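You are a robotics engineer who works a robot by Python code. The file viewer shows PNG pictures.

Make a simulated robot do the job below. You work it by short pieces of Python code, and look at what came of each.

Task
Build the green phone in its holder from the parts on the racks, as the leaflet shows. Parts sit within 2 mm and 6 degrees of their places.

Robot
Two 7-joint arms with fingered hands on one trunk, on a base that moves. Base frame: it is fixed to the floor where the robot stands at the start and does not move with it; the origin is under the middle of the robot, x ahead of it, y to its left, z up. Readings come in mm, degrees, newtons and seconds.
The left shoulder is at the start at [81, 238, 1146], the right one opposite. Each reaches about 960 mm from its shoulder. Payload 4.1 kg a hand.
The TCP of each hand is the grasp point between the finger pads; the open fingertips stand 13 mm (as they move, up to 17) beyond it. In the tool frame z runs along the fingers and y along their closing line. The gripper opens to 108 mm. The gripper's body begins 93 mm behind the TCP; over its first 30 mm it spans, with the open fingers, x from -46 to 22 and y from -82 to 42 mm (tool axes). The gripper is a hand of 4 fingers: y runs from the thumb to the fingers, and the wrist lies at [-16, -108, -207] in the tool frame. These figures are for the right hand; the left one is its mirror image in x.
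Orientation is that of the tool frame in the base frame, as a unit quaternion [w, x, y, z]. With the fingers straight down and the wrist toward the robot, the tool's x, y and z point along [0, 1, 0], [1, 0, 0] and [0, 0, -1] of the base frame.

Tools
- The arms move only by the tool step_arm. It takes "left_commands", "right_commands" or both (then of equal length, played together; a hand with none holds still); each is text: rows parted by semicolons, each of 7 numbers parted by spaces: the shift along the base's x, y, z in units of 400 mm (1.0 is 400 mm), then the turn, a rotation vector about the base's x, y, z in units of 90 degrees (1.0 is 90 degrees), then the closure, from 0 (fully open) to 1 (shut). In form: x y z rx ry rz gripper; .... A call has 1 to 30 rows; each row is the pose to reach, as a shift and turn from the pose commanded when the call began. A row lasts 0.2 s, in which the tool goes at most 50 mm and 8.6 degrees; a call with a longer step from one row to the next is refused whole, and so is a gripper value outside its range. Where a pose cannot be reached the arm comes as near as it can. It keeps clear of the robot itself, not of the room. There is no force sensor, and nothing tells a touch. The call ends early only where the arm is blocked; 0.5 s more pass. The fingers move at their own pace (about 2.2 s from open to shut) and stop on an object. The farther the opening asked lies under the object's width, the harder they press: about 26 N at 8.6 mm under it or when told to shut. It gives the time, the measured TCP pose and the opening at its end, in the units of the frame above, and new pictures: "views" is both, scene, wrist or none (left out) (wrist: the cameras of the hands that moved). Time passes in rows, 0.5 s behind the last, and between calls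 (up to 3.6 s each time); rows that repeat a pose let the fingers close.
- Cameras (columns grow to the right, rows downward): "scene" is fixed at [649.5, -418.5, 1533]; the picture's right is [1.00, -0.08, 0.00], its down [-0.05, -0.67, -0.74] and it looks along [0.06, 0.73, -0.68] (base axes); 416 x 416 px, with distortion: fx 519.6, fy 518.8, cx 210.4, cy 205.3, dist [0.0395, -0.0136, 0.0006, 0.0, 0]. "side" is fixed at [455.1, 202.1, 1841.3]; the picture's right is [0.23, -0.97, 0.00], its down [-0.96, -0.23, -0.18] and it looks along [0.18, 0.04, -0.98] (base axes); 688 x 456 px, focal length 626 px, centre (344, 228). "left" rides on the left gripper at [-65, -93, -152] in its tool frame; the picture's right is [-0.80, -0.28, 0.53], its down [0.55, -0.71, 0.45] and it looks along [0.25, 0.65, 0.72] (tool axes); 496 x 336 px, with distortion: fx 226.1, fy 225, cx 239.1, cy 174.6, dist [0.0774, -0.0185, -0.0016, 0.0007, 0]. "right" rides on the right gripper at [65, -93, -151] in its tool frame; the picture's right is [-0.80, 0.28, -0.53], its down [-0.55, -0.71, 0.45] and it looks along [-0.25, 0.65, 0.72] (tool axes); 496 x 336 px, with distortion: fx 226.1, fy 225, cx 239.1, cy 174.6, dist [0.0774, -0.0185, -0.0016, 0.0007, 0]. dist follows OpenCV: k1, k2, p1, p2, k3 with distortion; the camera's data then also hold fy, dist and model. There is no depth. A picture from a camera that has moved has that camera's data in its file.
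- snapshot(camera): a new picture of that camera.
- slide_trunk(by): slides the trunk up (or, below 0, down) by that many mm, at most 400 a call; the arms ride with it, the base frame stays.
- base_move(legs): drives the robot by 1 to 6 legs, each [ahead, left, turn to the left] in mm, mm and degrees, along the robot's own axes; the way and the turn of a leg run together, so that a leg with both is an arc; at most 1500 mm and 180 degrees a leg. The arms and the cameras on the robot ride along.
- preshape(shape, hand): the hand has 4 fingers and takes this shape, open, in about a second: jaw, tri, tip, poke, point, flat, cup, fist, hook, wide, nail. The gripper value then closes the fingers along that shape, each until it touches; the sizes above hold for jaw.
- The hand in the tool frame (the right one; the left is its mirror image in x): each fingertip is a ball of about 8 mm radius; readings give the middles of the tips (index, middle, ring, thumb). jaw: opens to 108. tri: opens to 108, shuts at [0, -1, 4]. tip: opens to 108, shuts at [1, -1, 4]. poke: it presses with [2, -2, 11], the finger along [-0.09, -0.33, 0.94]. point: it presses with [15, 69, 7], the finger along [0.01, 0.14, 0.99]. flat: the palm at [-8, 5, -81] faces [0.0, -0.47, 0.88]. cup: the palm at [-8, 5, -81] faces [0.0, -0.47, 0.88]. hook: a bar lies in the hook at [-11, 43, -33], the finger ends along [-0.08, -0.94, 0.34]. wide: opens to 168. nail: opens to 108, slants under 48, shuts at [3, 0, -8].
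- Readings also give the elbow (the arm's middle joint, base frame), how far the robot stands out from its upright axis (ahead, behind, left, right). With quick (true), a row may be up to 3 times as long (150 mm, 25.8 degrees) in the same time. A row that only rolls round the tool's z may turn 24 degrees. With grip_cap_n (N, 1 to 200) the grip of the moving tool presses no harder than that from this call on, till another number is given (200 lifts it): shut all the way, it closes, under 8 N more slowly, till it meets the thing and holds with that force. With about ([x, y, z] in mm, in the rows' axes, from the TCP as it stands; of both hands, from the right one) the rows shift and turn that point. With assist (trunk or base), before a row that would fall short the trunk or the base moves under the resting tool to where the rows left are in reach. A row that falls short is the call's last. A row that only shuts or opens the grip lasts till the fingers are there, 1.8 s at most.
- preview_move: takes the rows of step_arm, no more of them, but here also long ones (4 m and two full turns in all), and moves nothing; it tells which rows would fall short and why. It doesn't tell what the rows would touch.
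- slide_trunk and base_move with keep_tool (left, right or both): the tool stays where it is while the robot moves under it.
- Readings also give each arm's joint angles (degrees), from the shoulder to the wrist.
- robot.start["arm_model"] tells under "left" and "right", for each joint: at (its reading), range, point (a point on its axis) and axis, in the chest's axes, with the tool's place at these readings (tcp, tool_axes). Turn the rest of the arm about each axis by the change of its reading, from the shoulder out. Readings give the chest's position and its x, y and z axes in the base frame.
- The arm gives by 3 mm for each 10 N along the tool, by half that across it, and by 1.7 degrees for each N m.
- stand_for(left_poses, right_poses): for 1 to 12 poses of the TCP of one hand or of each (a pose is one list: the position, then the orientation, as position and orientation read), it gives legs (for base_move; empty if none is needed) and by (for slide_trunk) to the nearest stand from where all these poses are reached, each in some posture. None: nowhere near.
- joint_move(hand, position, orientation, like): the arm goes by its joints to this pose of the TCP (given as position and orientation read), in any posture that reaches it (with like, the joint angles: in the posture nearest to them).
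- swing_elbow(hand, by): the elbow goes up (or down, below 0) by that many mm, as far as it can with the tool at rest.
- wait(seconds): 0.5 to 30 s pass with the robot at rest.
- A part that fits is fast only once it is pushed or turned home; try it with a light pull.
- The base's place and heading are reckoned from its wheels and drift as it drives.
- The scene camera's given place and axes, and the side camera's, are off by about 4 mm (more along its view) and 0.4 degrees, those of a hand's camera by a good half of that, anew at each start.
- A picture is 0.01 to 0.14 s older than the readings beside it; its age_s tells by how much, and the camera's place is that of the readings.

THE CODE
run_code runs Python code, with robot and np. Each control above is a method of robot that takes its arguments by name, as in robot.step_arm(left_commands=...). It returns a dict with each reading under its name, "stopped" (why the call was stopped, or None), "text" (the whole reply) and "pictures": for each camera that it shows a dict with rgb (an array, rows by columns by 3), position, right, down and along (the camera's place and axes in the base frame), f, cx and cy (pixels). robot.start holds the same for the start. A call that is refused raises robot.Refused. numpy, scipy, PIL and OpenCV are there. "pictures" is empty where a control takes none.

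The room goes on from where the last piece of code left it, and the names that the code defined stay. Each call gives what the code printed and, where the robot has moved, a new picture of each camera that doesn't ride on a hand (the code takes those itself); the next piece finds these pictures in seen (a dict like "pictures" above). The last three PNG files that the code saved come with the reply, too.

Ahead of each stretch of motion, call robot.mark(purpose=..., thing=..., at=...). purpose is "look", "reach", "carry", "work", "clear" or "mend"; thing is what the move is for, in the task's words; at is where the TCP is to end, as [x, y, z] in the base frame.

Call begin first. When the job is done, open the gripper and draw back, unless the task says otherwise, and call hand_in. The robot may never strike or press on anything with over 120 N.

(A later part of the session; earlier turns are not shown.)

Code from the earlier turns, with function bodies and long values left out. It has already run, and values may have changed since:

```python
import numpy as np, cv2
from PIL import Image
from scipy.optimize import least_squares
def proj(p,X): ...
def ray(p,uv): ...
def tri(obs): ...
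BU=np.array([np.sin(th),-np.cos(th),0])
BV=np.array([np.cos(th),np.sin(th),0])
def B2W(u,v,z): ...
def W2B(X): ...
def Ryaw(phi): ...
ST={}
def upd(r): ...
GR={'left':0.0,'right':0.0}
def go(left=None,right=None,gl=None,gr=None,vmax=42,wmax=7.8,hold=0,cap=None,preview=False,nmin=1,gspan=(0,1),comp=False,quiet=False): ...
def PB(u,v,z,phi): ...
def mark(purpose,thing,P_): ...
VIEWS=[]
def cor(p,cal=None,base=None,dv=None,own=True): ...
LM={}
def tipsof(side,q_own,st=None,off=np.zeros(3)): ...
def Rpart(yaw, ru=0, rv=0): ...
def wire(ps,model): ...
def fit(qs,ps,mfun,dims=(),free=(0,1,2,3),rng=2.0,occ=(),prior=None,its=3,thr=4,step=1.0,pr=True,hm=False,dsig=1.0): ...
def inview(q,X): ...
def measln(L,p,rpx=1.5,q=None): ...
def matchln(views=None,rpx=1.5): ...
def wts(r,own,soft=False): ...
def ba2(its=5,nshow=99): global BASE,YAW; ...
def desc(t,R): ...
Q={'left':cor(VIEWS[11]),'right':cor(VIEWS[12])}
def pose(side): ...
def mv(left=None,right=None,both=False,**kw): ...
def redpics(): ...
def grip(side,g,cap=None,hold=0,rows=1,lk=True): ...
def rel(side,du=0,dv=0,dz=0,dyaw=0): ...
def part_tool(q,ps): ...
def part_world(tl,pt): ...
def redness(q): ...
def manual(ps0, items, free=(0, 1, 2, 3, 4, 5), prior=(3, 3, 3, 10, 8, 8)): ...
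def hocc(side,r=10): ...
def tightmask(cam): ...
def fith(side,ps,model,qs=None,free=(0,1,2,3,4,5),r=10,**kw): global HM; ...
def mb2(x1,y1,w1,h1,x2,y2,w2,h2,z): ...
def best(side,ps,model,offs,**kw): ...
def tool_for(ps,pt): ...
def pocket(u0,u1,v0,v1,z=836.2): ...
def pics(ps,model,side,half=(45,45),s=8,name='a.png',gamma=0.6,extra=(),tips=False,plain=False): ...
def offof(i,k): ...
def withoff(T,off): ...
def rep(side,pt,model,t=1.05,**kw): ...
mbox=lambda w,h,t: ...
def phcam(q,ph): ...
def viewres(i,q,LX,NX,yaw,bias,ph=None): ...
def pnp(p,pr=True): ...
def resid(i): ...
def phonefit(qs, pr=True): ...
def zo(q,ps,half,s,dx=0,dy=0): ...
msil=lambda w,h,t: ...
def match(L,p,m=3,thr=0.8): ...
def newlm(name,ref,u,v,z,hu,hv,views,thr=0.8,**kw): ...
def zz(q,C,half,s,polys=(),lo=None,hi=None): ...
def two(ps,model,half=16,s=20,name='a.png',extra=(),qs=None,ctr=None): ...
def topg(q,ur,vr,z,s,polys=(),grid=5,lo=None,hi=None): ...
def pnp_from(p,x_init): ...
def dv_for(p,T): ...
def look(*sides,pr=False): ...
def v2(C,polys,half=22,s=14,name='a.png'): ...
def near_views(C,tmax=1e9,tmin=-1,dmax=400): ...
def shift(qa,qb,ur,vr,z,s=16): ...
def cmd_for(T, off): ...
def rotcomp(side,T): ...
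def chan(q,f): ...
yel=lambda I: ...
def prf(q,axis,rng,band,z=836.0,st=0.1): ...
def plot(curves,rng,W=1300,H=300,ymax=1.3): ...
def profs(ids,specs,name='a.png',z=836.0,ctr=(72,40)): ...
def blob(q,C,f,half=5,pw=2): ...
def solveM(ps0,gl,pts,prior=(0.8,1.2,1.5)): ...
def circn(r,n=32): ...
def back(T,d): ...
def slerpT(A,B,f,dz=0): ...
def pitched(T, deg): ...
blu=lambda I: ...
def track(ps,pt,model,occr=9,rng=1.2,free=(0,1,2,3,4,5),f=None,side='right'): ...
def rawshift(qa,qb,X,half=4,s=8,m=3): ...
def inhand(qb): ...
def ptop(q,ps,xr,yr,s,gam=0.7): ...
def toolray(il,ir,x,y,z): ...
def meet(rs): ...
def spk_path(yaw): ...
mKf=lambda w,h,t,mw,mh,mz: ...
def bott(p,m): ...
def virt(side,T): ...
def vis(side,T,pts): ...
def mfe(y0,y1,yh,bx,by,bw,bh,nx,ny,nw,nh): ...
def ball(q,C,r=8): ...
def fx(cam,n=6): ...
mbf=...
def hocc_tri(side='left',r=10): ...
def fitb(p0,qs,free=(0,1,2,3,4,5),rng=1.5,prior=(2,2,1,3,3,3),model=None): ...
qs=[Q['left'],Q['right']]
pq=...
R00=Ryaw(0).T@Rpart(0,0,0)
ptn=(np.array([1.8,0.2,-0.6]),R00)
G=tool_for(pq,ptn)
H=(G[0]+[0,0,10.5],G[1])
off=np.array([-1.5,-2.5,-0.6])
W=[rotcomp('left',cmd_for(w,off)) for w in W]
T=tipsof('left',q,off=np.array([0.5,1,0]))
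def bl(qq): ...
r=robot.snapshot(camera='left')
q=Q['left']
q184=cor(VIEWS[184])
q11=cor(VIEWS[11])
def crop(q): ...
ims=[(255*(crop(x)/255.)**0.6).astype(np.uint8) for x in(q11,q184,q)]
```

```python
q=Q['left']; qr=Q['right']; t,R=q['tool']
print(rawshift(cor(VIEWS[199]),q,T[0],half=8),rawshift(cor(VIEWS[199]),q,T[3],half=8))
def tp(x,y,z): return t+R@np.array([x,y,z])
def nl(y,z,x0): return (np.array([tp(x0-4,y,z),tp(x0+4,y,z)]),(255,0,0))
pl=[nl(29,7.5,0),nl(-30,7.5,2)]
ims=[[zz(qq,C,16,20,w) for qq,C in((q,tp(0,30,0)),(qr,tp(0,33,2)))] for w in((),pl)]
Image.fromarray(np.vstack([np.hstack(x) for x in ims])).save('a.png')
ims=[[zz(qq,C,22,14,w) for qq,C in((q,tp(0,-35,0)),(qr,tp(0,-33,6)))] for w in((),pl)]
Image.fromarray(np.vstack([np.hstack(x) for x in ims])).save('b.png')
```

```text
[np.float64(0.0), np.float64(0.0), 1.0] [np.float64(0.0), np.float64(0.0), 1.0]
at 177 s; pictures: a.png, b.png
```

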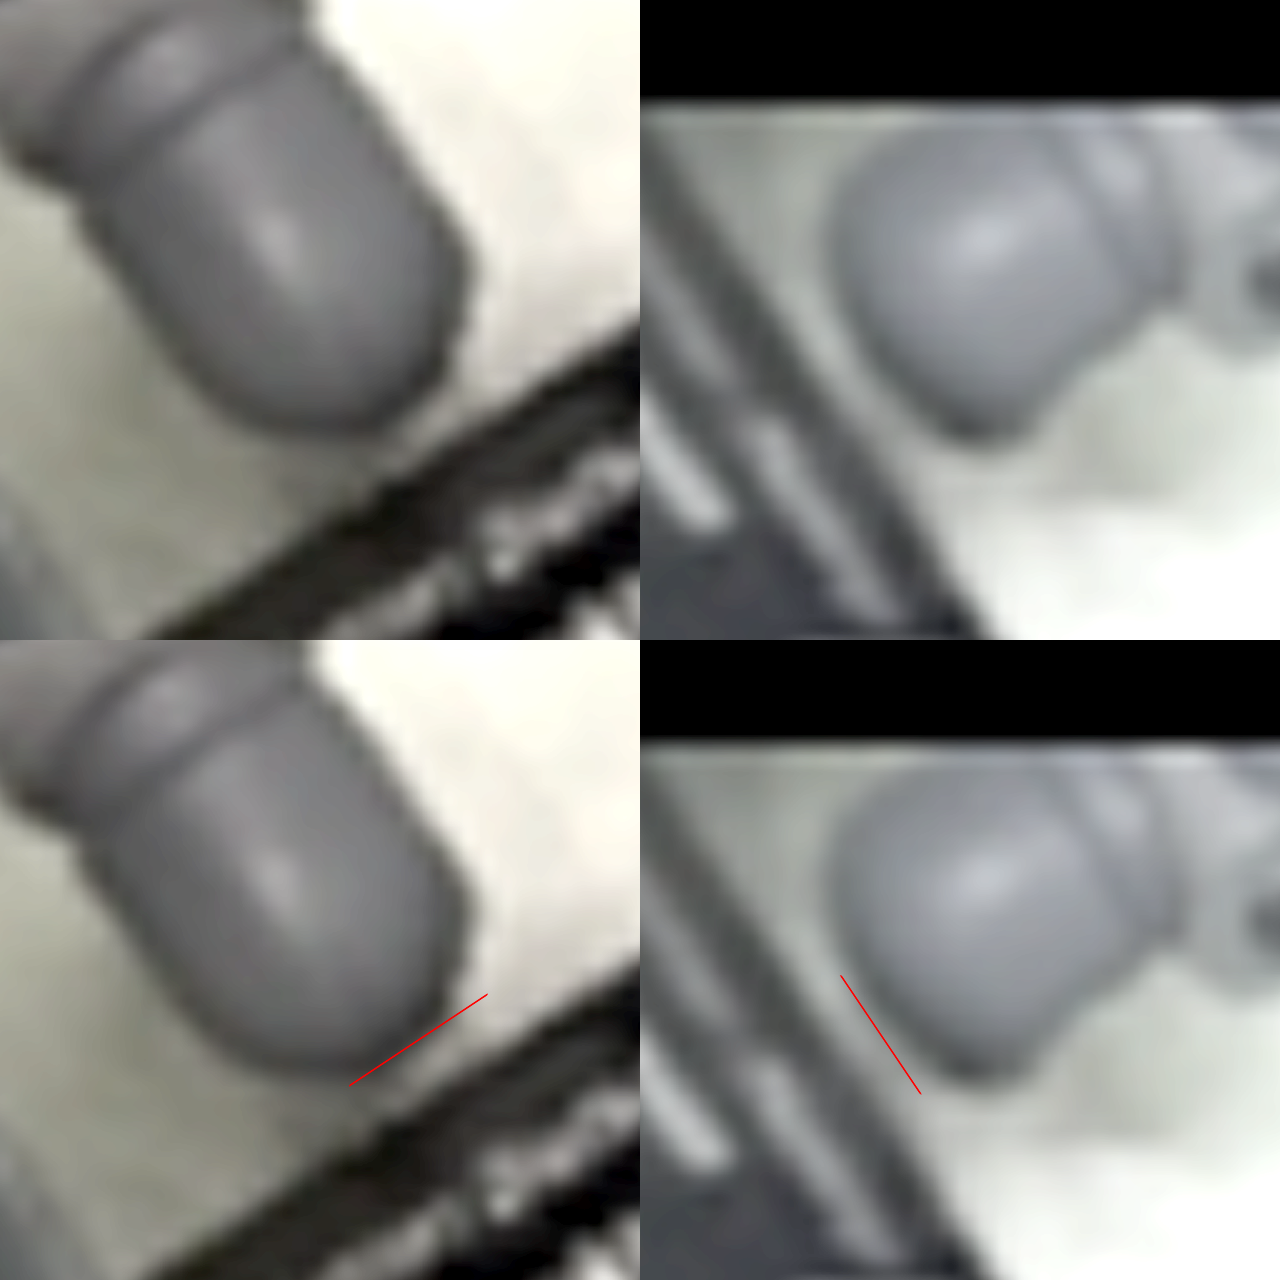

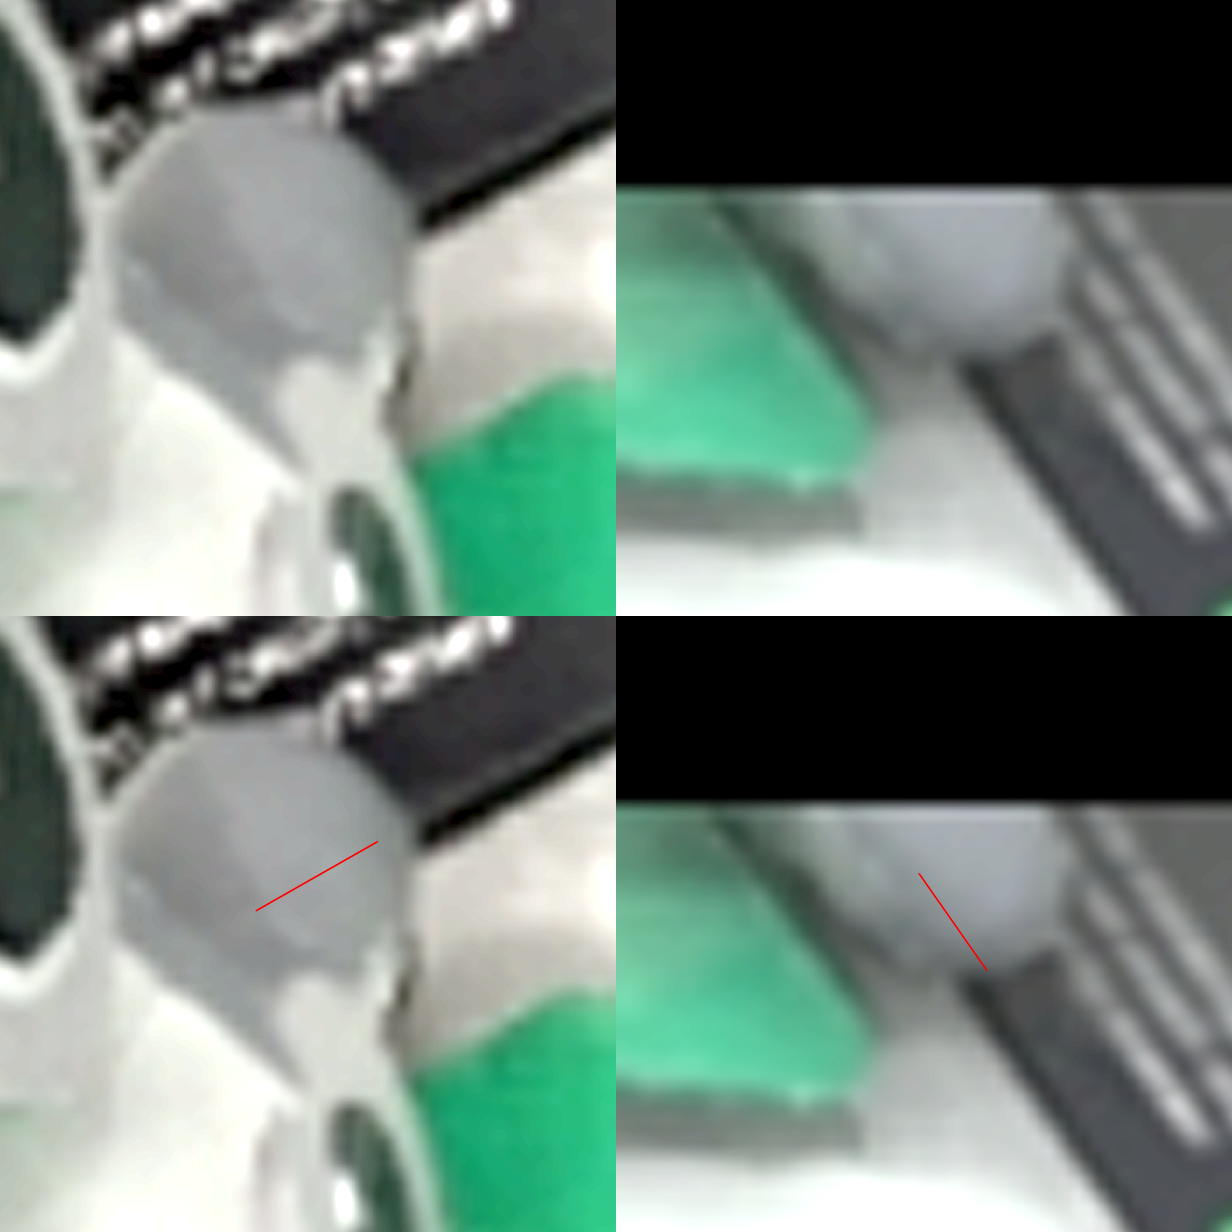

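```python
def px(qq,C,half,s,x,y): return proj(qq,C)[0]-half+np.array([x,y])/s
def totool(X): return (R.T@(X-t)).round(1)
X,e=tri([(q,px(q,tp(0,30,0),16,20,472,268)),(qr,px(qr,tp(0,33,2),16,20,995-640,442))]); print('index nail corner',totool(X),e)
X,e=tri([(q,px(q,tp(0,-35,0),22,14,412,365)),(qr,px(qr,tp(0,-33,6),22,14,905-616,355))]); print('thumb nail corner',totool(X),e)
# pad spheres from silhouettes
def sph(obs,x0):
    def res(x):
        r=[]
        for qq,uv in obs:
            d=ray(qq,uv)[0]; w=tp(*x[:3])-qq['position']; r.append(np.linalg.norm(w-d*(w@d))-x[3])
        return np.r_[r,(x[3]-x0[3])*0.1]
    s=least_squares(res,x0); return s.x.round(1),s.fun.round(1)
print(sph([(q,px(q,tp(0,30,0),16,20,*p)) for p in((165,355),(220,410),(280,435),(350,436),(410,410),(450,360))]+[(qr,px(qr,tp(0,33,2),16,20,p[0]-640,p[1])) for p in((850,170),(828,220),(830,280),(860,340),(900,390))],[0,30,-2,7]))
print(sph([(q,px(q,tp(0,-35,0),22,14,*p)) for p in((115,190),(160,135),(220,108),(290,108),(350,135),(400,190),(417,260))]+[(qr,px(qr,tp(0,-33,6),22,14,p[0]-616,p[1])) for p in((1052,195),(1070,250),(1060,315),(1020,350),(975,360))],[2,-30,-2,8]))
```

```text
index nail corner [-5.9 31.8  4.7] [array([-0.2, -0.3]), array([-0.2,  0.1])]
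thumb nail corner [ -0.7 -35.6   9.3] [array([-0.2, -1.4]), array([-1.2, -0.2])]
(array([-0.1, 32.7,  0.1,  7.3]), array([ 0.1,  0. ,  0.1,  0.3,  0.4,  0.3, -0.1, -0.1, -0.1, -0.4, -0.4,  0. ]))
(array([  2.3, -31.8,   0.6,   8.3]), array([-0. , -0.1, -0.2, -0.2, -0. ,  0.1, -0.1,  0.2,  0.2,  0. , -0.1,  0.1,  0. ]))
at 177 s; pictures: none, as the robot has not moved
```

```python
r=mv(left=[rel('left',du=-1.0,dv=-0.3,dz=-4.5)],gl=0.485,vmax=3,comp=False,both=True,gspan=(0,0.01))
q=Q['left']; qr=Q['right']; t,R=q['tool']; T=tipsof('left',q,off=np.array([0.5,1,0]))
print(ST['left_fingertips'],[W2B(T[k]).round(1).tolist() for k in(0,3)], part_tool(q,pq)[0].round(2))
def bl(qq): return [(ball(qq,T[k]),(0,255,255)) for k in(0,3)]+wire(pq,mbf[:1])
Image.fromarray(np.hstack([zz(q,B2W(*pq[:3])-10*BV,(70,70),6,bl(q)),zz(Q['right'],B2W(*pq[:3])+10*BU,(52.5,52.5),8,bl(Q['right']))])).save('a.png')
```

```text
#203 left [-134.6, 94.63, 835.44] yaw 0.68 tilt 1.21 5.92 | true-cmd [0.05, -2.34, -0.51] open 55.7 [0.7, 34.6, -3.7] [2.9, -36.3, -4.9] [n 28 med 0.06 sd 0.16 ph [-0.32, -0.15, 0.15]]
#204 right [148.13, 38.08, 879.3] yaw 24.73 tilt 0.28 -0.14 | true-cmd [-1.87, -1.92, -0.7] open 26.6 [0.9, 21.1, -6.8] [-0.1, -22.4, -8.7] [n 53 med 0.06 sd 0.18 ph [-0.25, -0.27, -0.0]]
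[[0.7, 34.6, -3.7], [9.0, -4.2, -51.7], [26.7, -7.4, -59.6], [2.9, -36.3, -4.9]] [[-135.8, 130.1, 840.0], [-137.1, 59.2, 839.9]] [1.7 0.2 5.5]
at 178 s; pictures: scene, side, a.png
```

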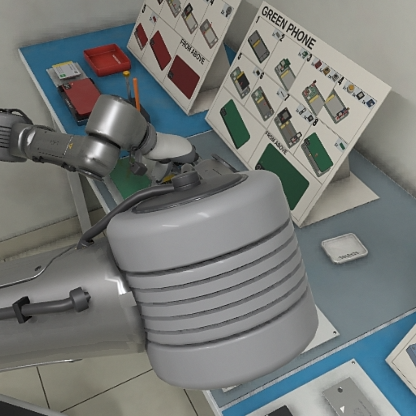

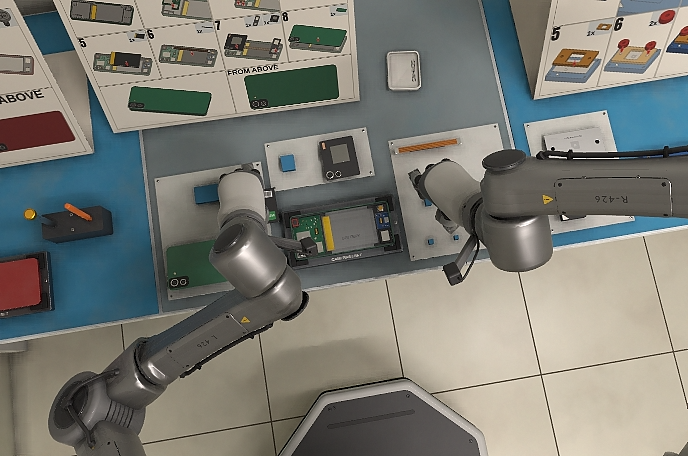

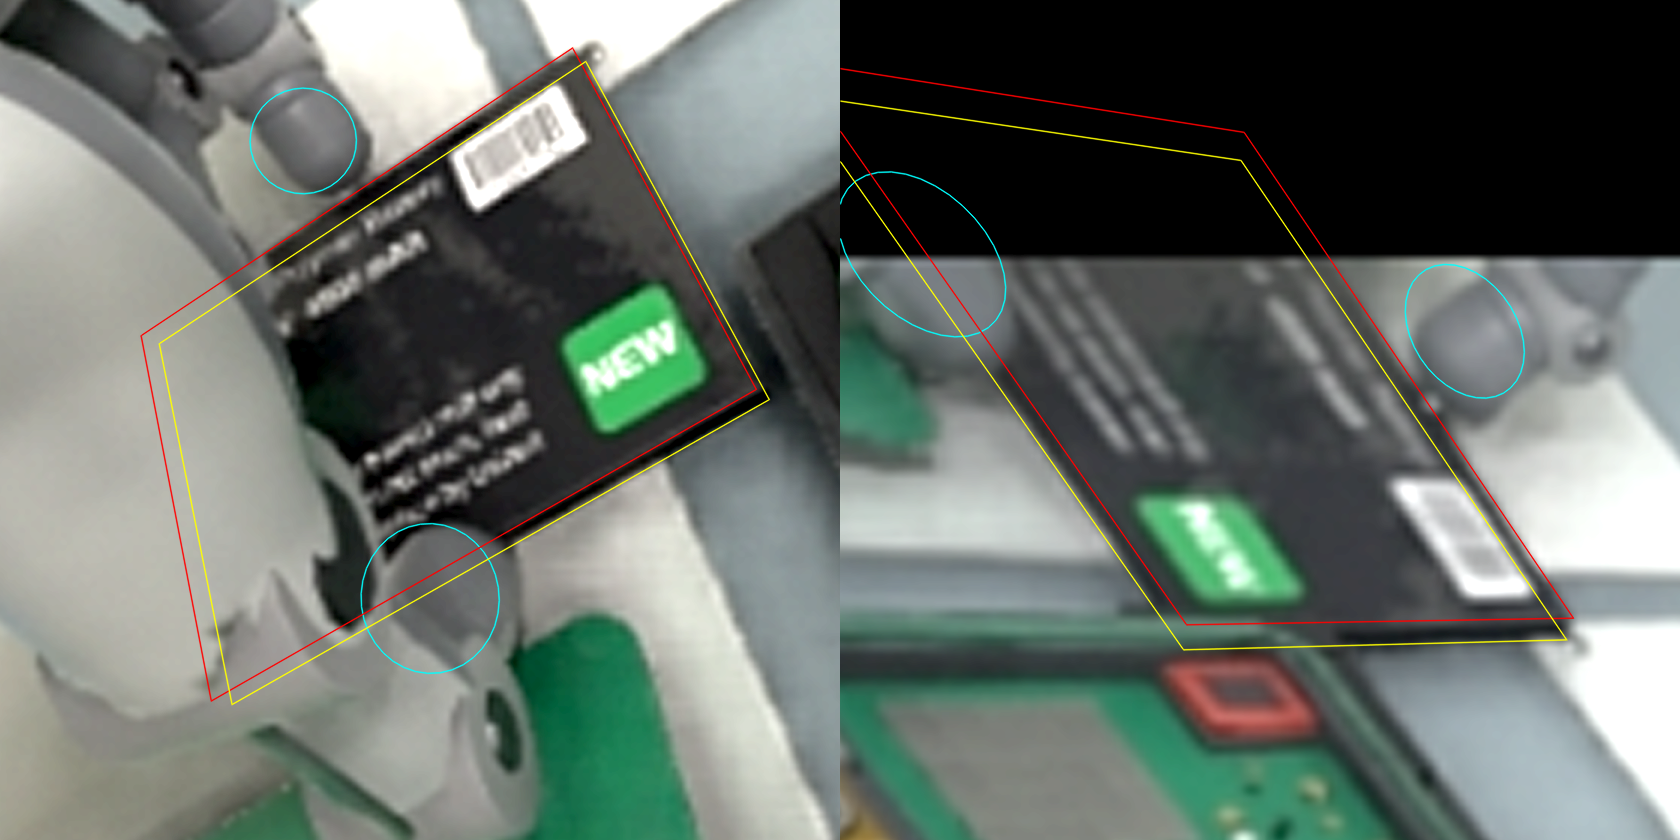

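```python
print(rawshift(cor(VIEWS[202]),Q['right'],B2W(-122,48,832),half=8,m=6))
r=mv(left=[rel('left',dv=9.5,dz=0.3)],vmax=3,comp=False,both=True)
print(rawshift(cor(VIEWS[202]),Q['right'],B2W(-122,48,832),half=8,m=6))
q=Q['left']; qr=Q['right']; t,R=q['tool']; T=tipsof('left',q,off=np.array([0.5,1,0]))
def occn(side='left'):
    t,R=Q[side]['tool']; T=tipsof(side,Q[side],off=np.array([0.5,1,4]))
    return [(T[0],10),(T[3],11),(T[0]+R@[0,12,-8],11),(T[3]+R@[0,-14,-10],13),(T[3]+R@[0,-14,-30],15)]
def fitn(p0,rgs=(3,2,1.2),free=(0,1,2,3,4,5),prior=(3,3,2,5,4,4),qs=None):
    for rg in rgs: p0,_=fit(qs or [Q['left'],Q['right']],p0,lambda:mbf,free=free,rng=rg,hm=True,occ=occn(),prior=prior,pr=(rg==rgs[-1]))
    return p0
pq2=fitn(pq+[0,4,0,0,0,0],rgs=(4,3,2,1.2)); print(bott(pq2,mbf).round(1))
print(ST['left_fingertips'],[W2B(T[k]).round(1).tolist() for k in(0,3)], part_tool(q,pq2)[0].round(2))
def bl(qq): return [(ball(qq,T[k]),(0,255,255)) for k in(0,3)]+wire(pq2,mbf)
Image.fromarray(np.hstack([zz(q,B2W(*pq[:3])-10*BV,(70,70),6,bl(q)),zz(Q['right'],B2W(*pq[:3])+10*BU,(52.5,52.5),8,bl(Q['right']))])).save('a.png')
```

```text
[np.float64(-2.0), np.float64(1.125), 0.85]
#205 left [-136.13, 103.52, 836.01] yaw 0.68 tilt 1.17 5.93 | true-cmd [-1.47, -2.95, -0.23] open 55.7 [0.7, 34.6, -3.7] [2.9, -36.3, -4.9] [n 26 med 0.05 sd 0.16 ph [-0.33, -0.15, 0.15]]
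#206 right [148.1, 38.09, 879.24] yaw 24.73 tilt 0.28 -0.14 | true-cmd [-1.9, -1.91, -0.76] open 26.6 [0.9, 21.1, -6.8] [-0.1, -22.4, -8.7] [n 54 med 0.07 sd 0.18 ph [-0.26, -0.27, -0.03]]
[np.float64(-0.5), np.float64(-0.25), 0.88]
pose [-136.24, 101.94, 831.02, -1.36, 1.56, 6.29] dims [] sd [0.06, 0.09, 0.16, 0.12, 0.11, 0.24] | n,med px [(205, 222, 0.25), (206, 233, 0.23)]
[[-178.8   74.3  830.5]
 [ -96.1   72.4  821.4]
 [ -94.6  129.9  822.8]
 [-177.4  131.7  831.9]]
[[0.7, 34.6, -3.7], [9.0, -4.2, -51.7], [26.7, -7.4, -59.6], [2.9, -36.3, -4.9]] [[-137.4, 139.0, 840.6], [-138.6, 68.1, 840.5]] [-0.4 -1.7  4.9]
at 180 s; pictures: scene, side, a.png
```

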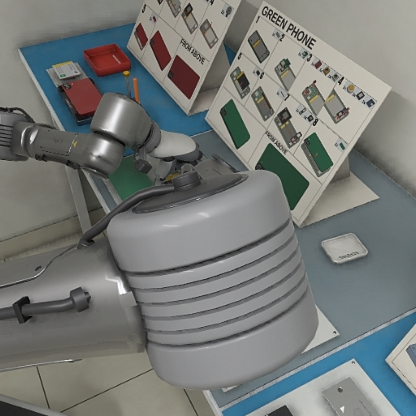

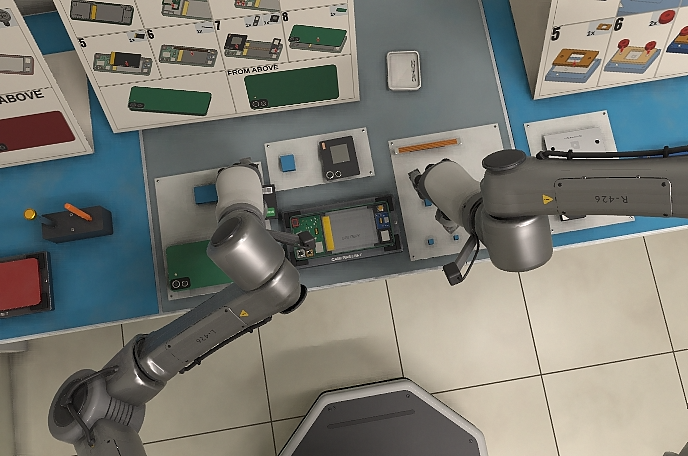

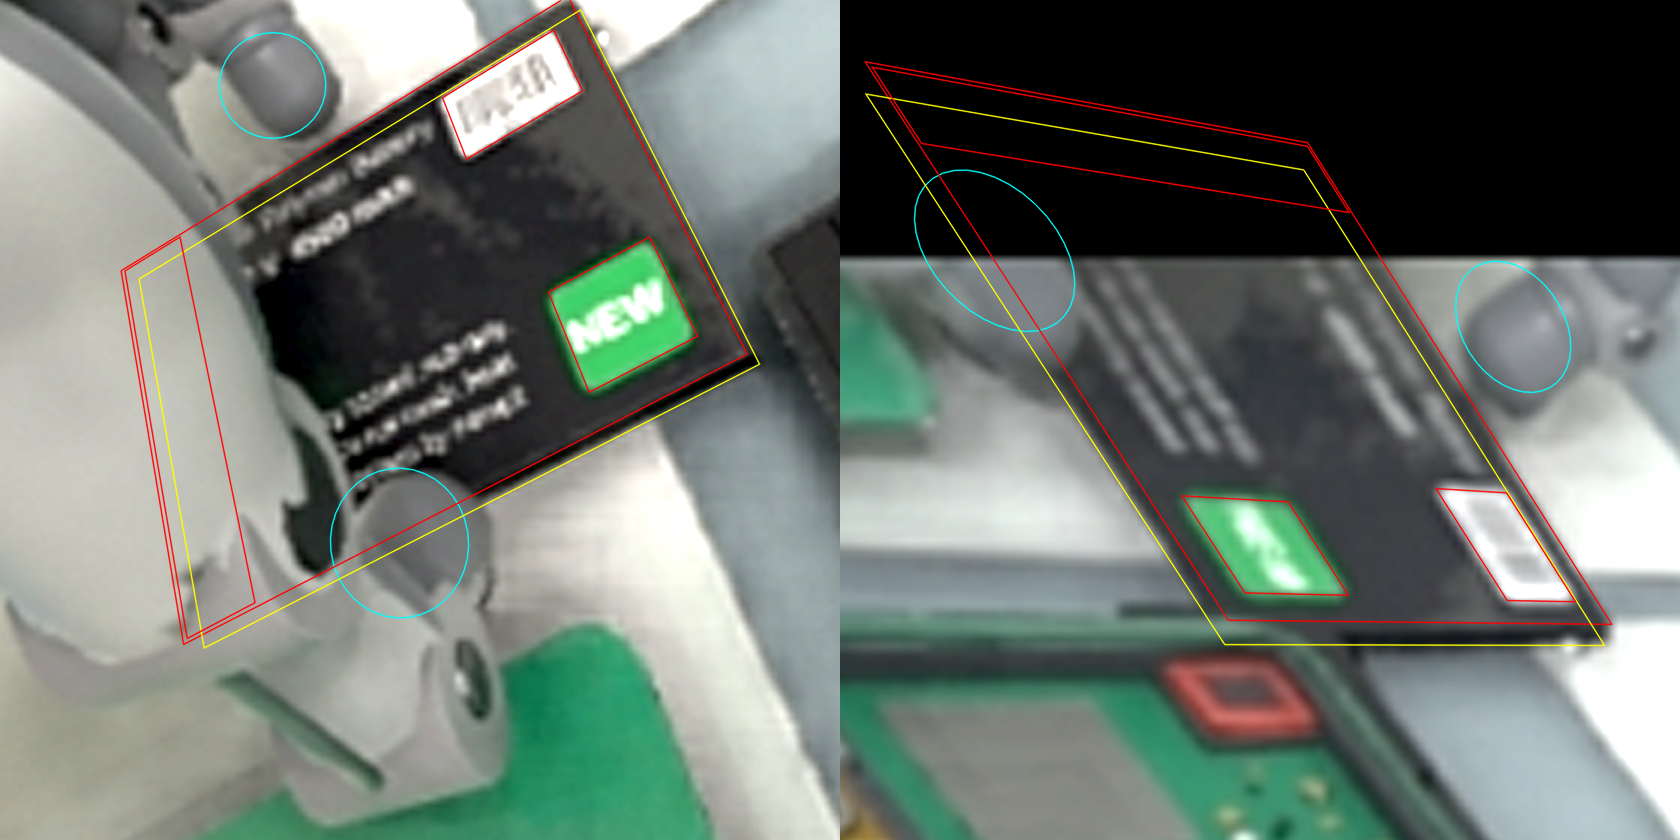

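```python
r=go(left=[rel('left',du=2.2,dz=-4.2)],gl=0.56,vmax=3,cap=8,quiet=True,nmin=2)
r=grip('left',0.75,cap=8,hold=0)
q=Q['left']; qr=Q['right']; t,R=q['tool']; T=tipsof('left',q,off=np.array([0.5,1,4]))
pq3=fitn(pq2+[0,1.5,-0.5,0,0,0],rgs=(3,2,1.2)); print(bott(pq3,mbf).round(1))
print(ST['left_fingertips'],[W2B(T[k]).round(1).tolist() for k in(0,3)], part_tool(q,pq3)[0].round(2))
def showb(p,name='a.png'):
    T=tipsof('left',Q['left'],off=np.array([0.5,1,4]))
    def bl(qq): return [(ball(qq,T[k]),(0,255,255)) for k in(0,3)]+wire(p,mbf)
    Image.fromarray(np.hstack([zz(Q['left'],B2W(*p[:3])-5*BV,(70,70),6,bl(Q['left'])),zz(Q['right'],B2W(*p[:3])+5*BU,(60,60),7,bl(Q['right']))])).save(name)
showb(pq3)
```

```text
#207 left [-134.02, 104.44, 834.89] yaw 0.68 tilt 1.29 5.94 | true-cmd [-1.56, -2.04, 2.84] open 52.7 [0.1, 31.9, -4.8] [1.9, -34.0, -7.0] [n 26 med 0.05 sd 0.18 ph [-0.2, -0.15, 0.13]]
#208 right [148.06, 37.78, 879.31] yaw 24.74 tilt 0.30 -0.12 | true-cmd [-1.94, -2.22, -0.69] open 26.6 [0.9, 21.1, -6.8] [-0.1, -22.4, -8.7] [n 55 med 0.06 sd 0.18 ph [-0.25, -0.26, -0.01]]
pose [-134.65, 103.98, 830.81, -1.2, 2.16, 6.55] dims [] sd [0.06, 0.09, 0.17, 0.12, 0.11, 0.26] | n,med px [(207, 219, 0.24), (208, 235, 0.13)]
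[[-177.2   76.2  830.2]
 [ -94.4   74.6  820.6]
 [ -93.1  132.1  822.7]
 [-175.9  133.6  832.2]]
[[0.1, 31.9, -4.8], [9.2, -4.2, -58.6], [27.2, -7.1, -65.2], [1.9, -34.0, -7.0]] [[-134.9, 137.3, 836.5], [-135.7, 71.3, 837.3]] [ 0.2 -0.6  4.1]
at 181 s; pictures: scene, side, a.png
```

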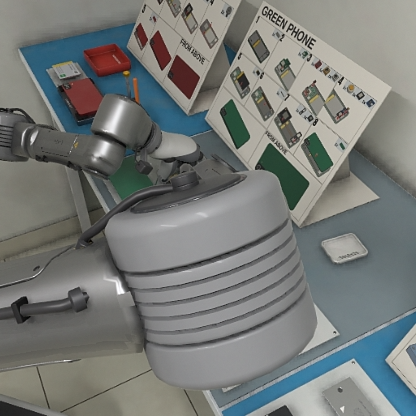

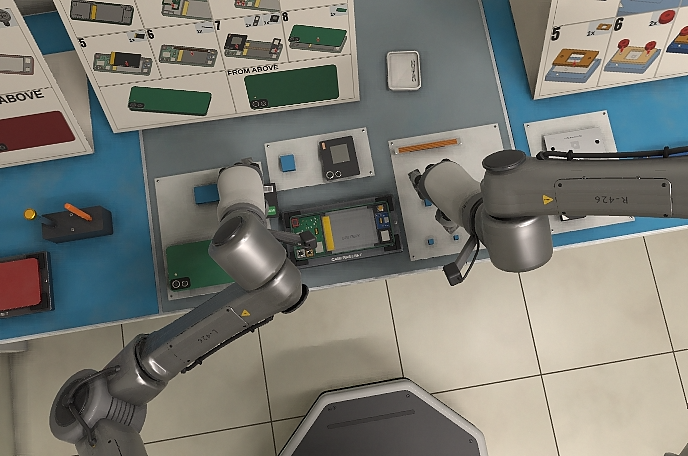

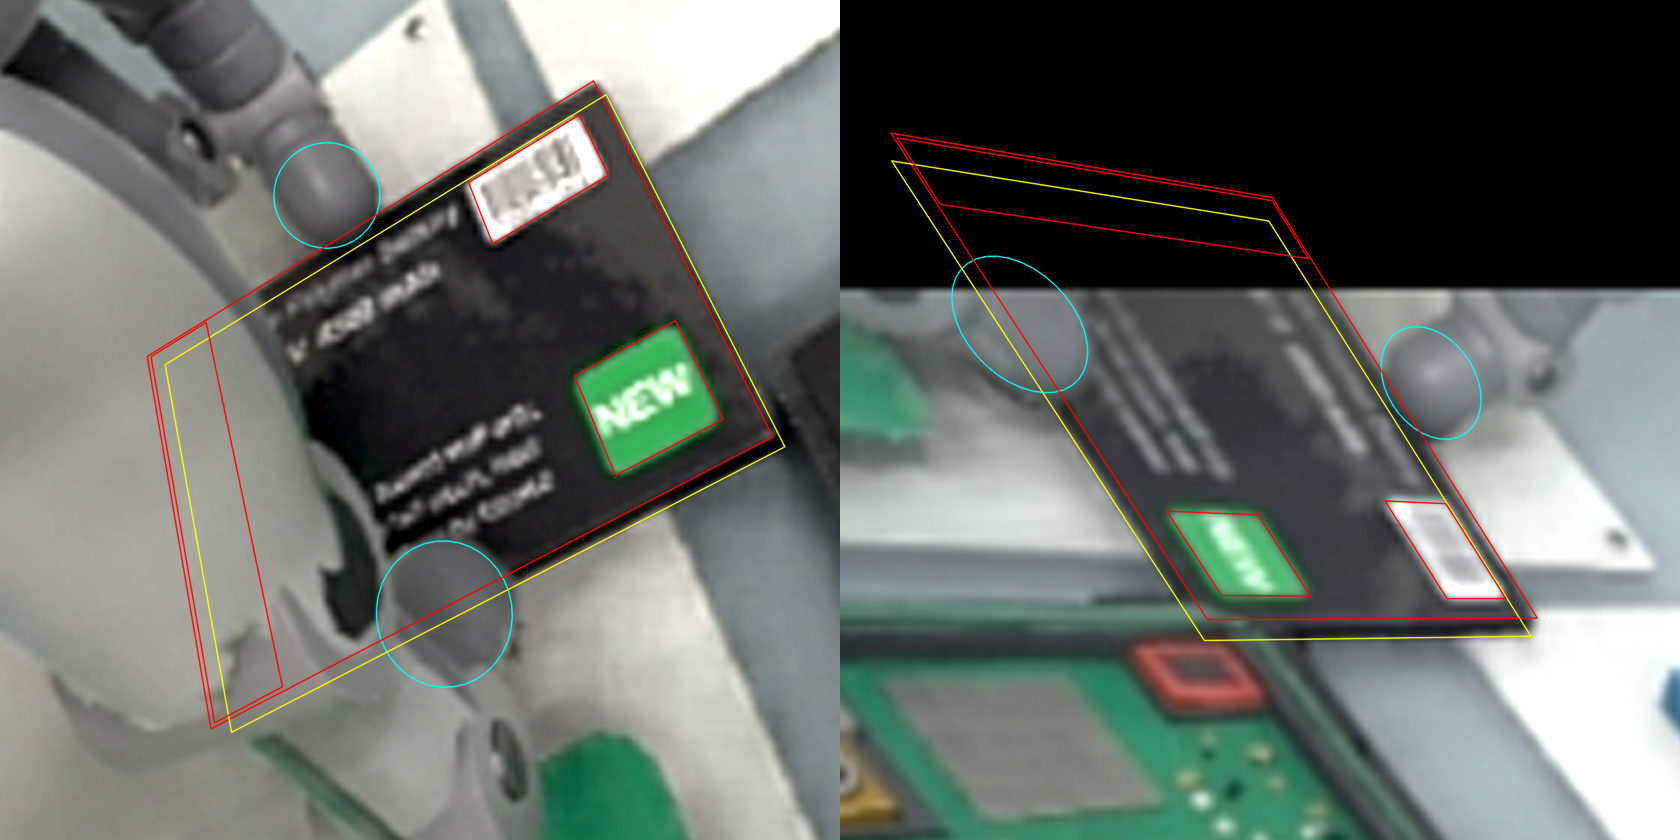

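```python
ptb=part_tool(Q['left'],pq3)
r=mv(left=[rel('left',dz=8.0)],vmax=1.8,comp=False,both=True)
pp=part_world(Q['left']['tool'],ptb); print('pred',pp.round(2))
pq4=fitn(pp,rgs=(4,3,2,1.2),prior=(3,3,3,5,6,10)); print(bott(pq4,mbf).round(1))
print(ST['left_fingertips'],part_tool(Q['left'],pq4)[0].round(2))
showb(pq4)
```

```text
#209 left [-133.08, 104.64, 839.41] yaw 0.69 tilt 1.20 5.90 | true-cmd [-0.63, -1.84, -0.64] open 52.0 [-0.8, 31.2, -4.8] [1.9, -33.3, -7.4] [n 26 med 0.07 sd 0.16 ph [-0.31, -0.15, 0.15]]
#210 right [148.15, 38.22, 879.42] yaw 24.73 tilt 0.26 -0.13 | true-cmd [-1.85, -1.78, -0.58] open 26.6 [0.9, 21.1, -6.8] [-0.1, -22.4, -8.7] [n 51 med 0.06 sd 0.18 ph [-0.29, -0.79, -0.21]]
pred [-133.7  104.2  835.3   -1.2    2.1    6.5]
pose [-133.21, 105.11, 834.14, -1.57, -0.1, 10.07] dims [] sd [0.07, 0.09, 0.18, 0.12, 0.11, 0.26] | n,med px [(209, 224, 0.24), (210, 236, 0.15)]
[[-175.7   77.5  837.3]
 [ -93.8   75.2  822.7]
 [ -92.2  132.7  822.3]
 [-174.2  135.   836.9]]
[[-0.8, 31.2, -4.8], [8.4, -3.5, -62.6], [26.8, -4.1, -70.1], [1.9, -33.3, -7.4]] [-0.4  0.4  5.3]
at 183 s; pictures: scene, side, a.png
```

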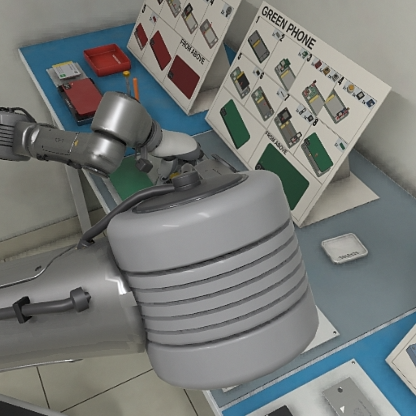

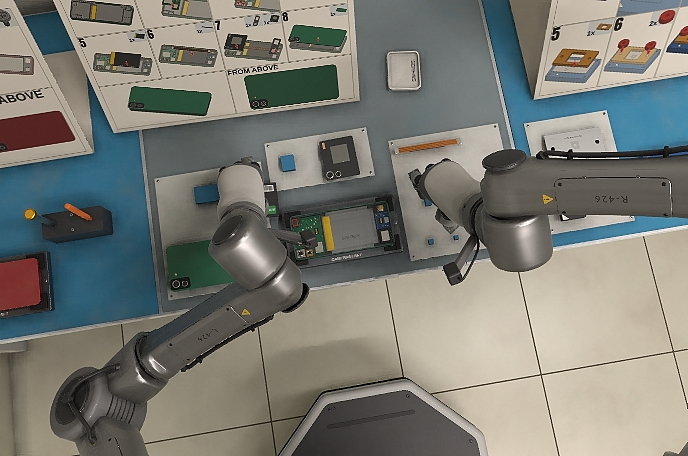

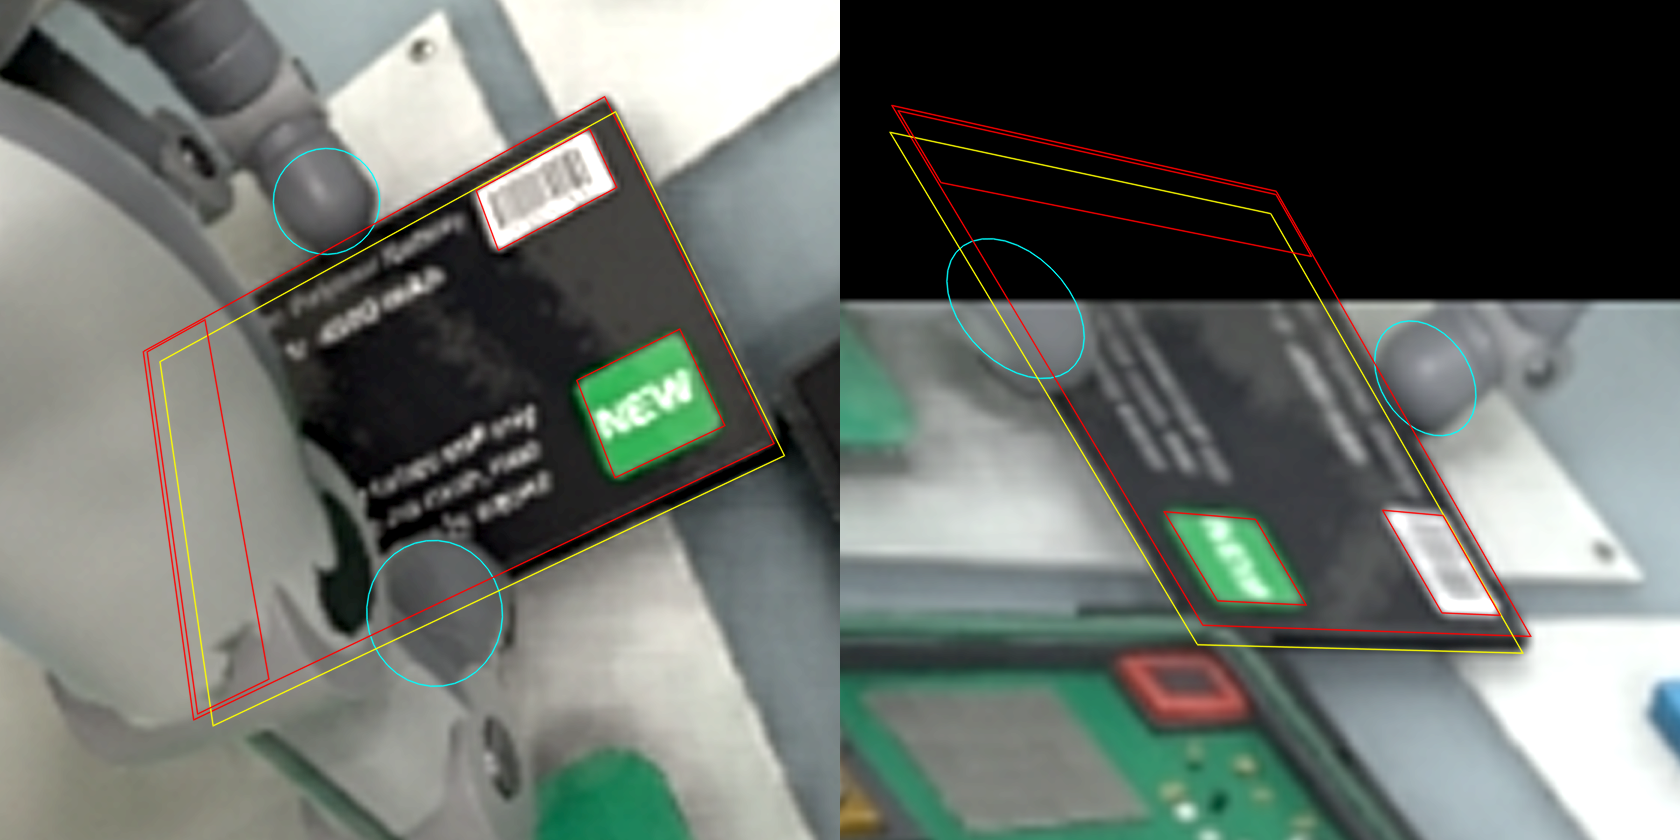

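```python
W=[rel('left',du=-18,dv=14,dz=2.0),rel('left',du=-36,dv=24,dz=2.3),rel('left',du=-65,dv=26,dz=1.6)]
mark('mend','battery',W[-1])
r=mv(left=W,vmax=10,comp=False,both=True)
pp=part_world(Q['left']['tool'],ptb); pp[4:6]=0; print('pred',pp.round(2))
pq5=fitn(pp,rgs=(4,3,2,1.2),prior=(3,3,1,5,3,4),qs=[Q['left']]); print(bott(pq5,mbf).round(1))
print(ST['left_fingertips'],part_tool(Q['left'],pq5)[0].round(2))
sd_=fx('side',6); sc_=fx('scene',6)
Image.fromarray(np.hstack([zz(Q['left'],B2W(*pq5[:3])-5*BV,(70,70),6,wire(pq5,mbf)),zz(sc_,B2W(*pq5[:3]),(35,35),12,wire(pq5,mbf))])).save('a.png')
```

```text
#211 left [-198.62, 129.72, 840.98] yaw 0.68 tilt 1.51 5.78 | true-cmd [-1.17, -2.75, -0.66] open 51.4 [-0.8, 31.2, -4.8] [2.0, -31.7, -6.9] [n 24 med 0.08 sd 0.31 ph [0.4, -0.15, 0.05]]
#212 right [148.08, 38.09, 879.36] yaw 24.72 tilt 0.27 -0.16 | true-cmd [-1.92, -1.91, -0.64] open 26.6 [0.9, 21.1, -6.8] [-0.1, -22.4, -8.7] [n 57 med 0.07 sd 0.18 ph [-0.28, -0.26, -0.03]]
pred [-199.2  129.3  836.9   -1.2    0.     0. ]
pose [-198.56, 130.11, 836.76, -1.43, -0.96, 0.93] dims [] sd [0.13, 0.29, 0.49, 0.13, 0.31, 0.36] | n,med px [(211, 225, 0.22)]
[[-241.   102.3  833.5]
 [-157.7  100.3  832.2]
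 [-156.3  157.7  831.2]
 [-239.5  159.8  832.5]]
[[-0.8, 31.2, -4.8], [8.4, -3.5, -62.6], [26.8, -4.1, -70.1], [2.0, -31.7, -6.9]] [-0.5  0.3  4.2]
at 185 s; pictures: scene, side, a.png
```

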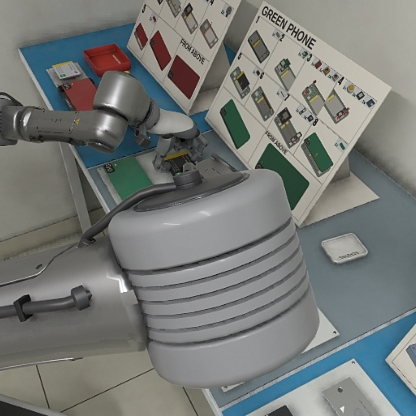

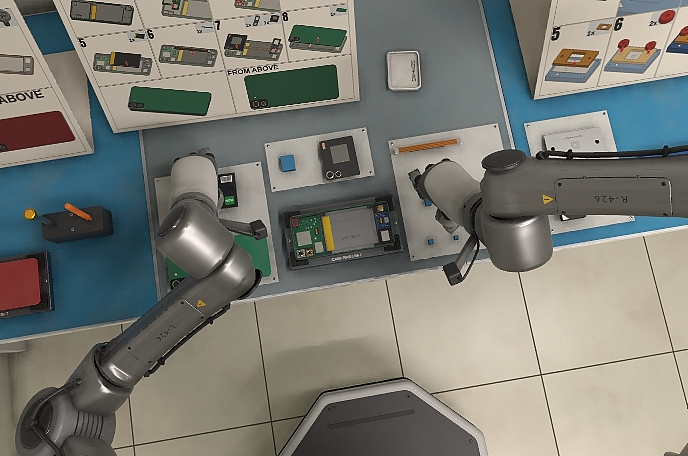

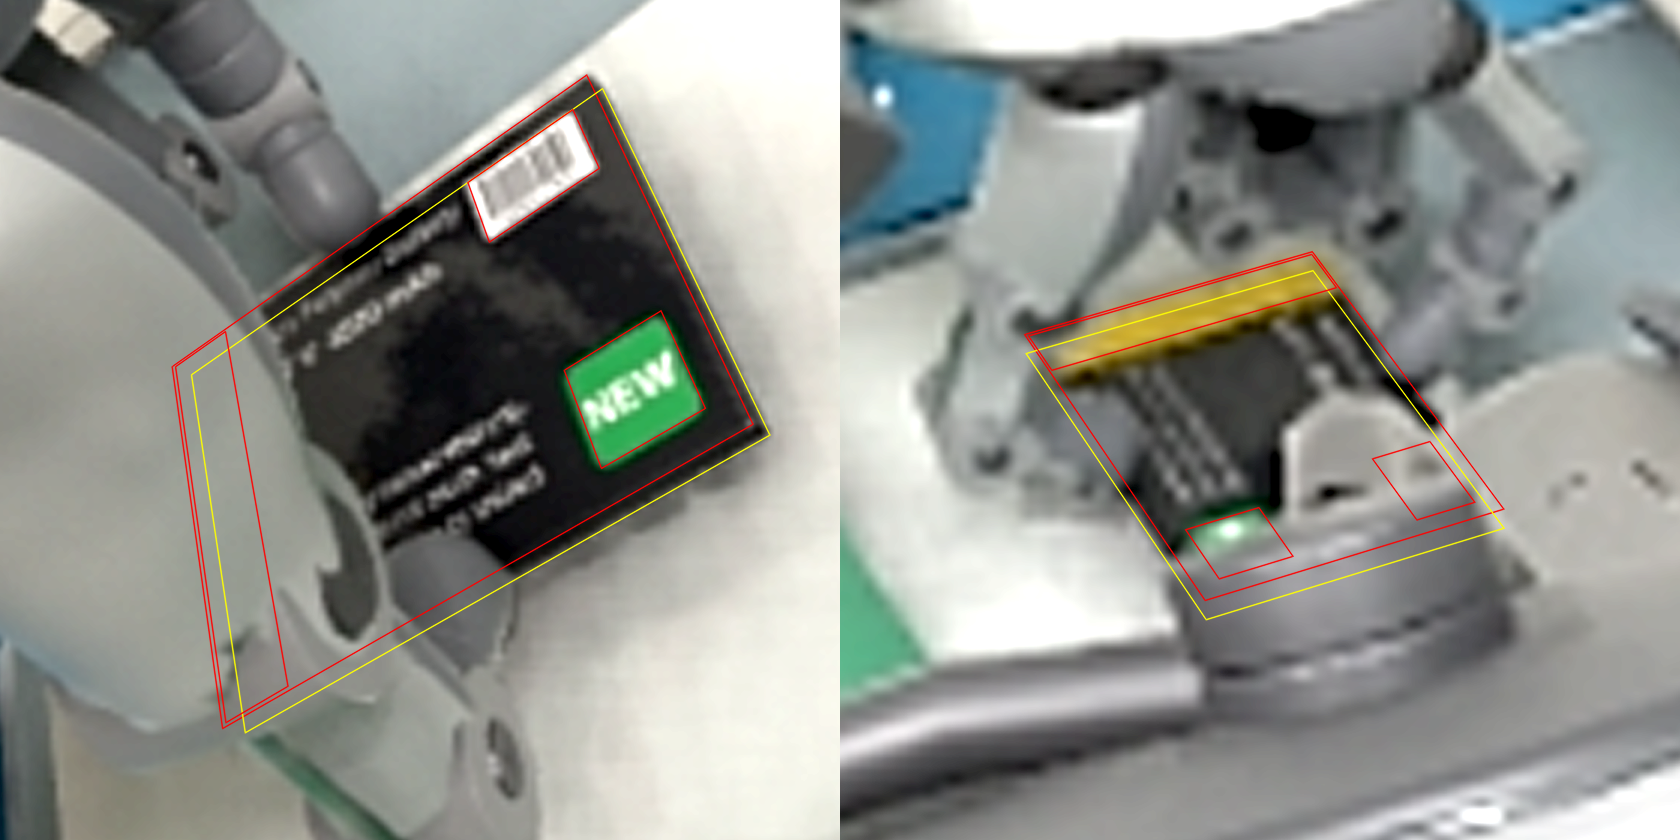

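```python
r=go(left=[rel('left',dz=-1.0)],gl=0.46,quiet=True,cap=5,gspan=(0.5,1),nmin=2)
A=(Q['left']['tool'][0]+[0,0,-1],Q['left']['tool'][1]); H=PB(-199,128,864,-91.4)
off=np.array([-2.5,-1.5,-0.5])
W=[rel('left',dz=12),rotcomp('left',cmd_for(slerpT(A,H,0.2,17),off)),rotcomp('left',cmd_for(H,off))]
r=go(left=W,quiet=True)
r=upd(robot.preshape(shape='tri',hand='left')); GR['left']=0
look('left','right')
def fitb2(p0,qs,rgs=(3,2,1.2),free=(0,1,2,3,4,5),prior=(3,3,2,5,4,4)):
    for rg in rgs: p0,_=fit(qs,p0,lambda:mbf,free=free,rng=rg,hm=True,occ=hocc_tri(),prior=prior,pr=(rg==rgs[-1]))
    return p0
pq6=fitb2(np.r_[pq5[:2],835.4,pq5[3],0,0],[Q['left']],free=(0,1,3))
Image.fromarray(zz(Q['left'],B2W(*pq6[:3]),(110,100),5,wire(pq6,mbf))).save('a.png')
print(ST['left_joint angles'],ST['left_fingertips'])
```

```text
#213 left [-199.18, 127.44, 864.02] yaw -91.36 tilt -0.08 0.06 | true-cmd [-2.68, -2.06, -0.48] open 102.2 [-8.9, 56.9, 5.8] [7.8, -61.1, 1.6] [n 56 med 0.05 sd 0.18 ph [0.01, -0.15, 0.03]]
#214 right [148.11, 38.16, 879.43] yaw 24.71 tilt 0.26 -0.17 | true-cmd [-1.89, -1.84, -0.57] open 26.6 [0.9, 21.1, -6.8] [-0.1, -22.4, -8.7] [n 57 med 0.06 sd 0.18 ph [-0.29, -0.85, -0.25]]
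pose [-198.77, 130.15, 835.4, -1.81, 0.0, 0.0] dims [] sd [0.03, 0.03, 0.06] | n,med px [(213, 242, 0.12)]
[50.1, 49.3, -34.9, 93.8, 96.7, -81.7, -48.1] [[-8.9, 56.9, 5.8], [10.0, 54.7, 4.0], [26.4, -7.3, -60.2], [7.8, -61.1, 1.6]]
at 191 s; pictures: scene, side, a.png
```

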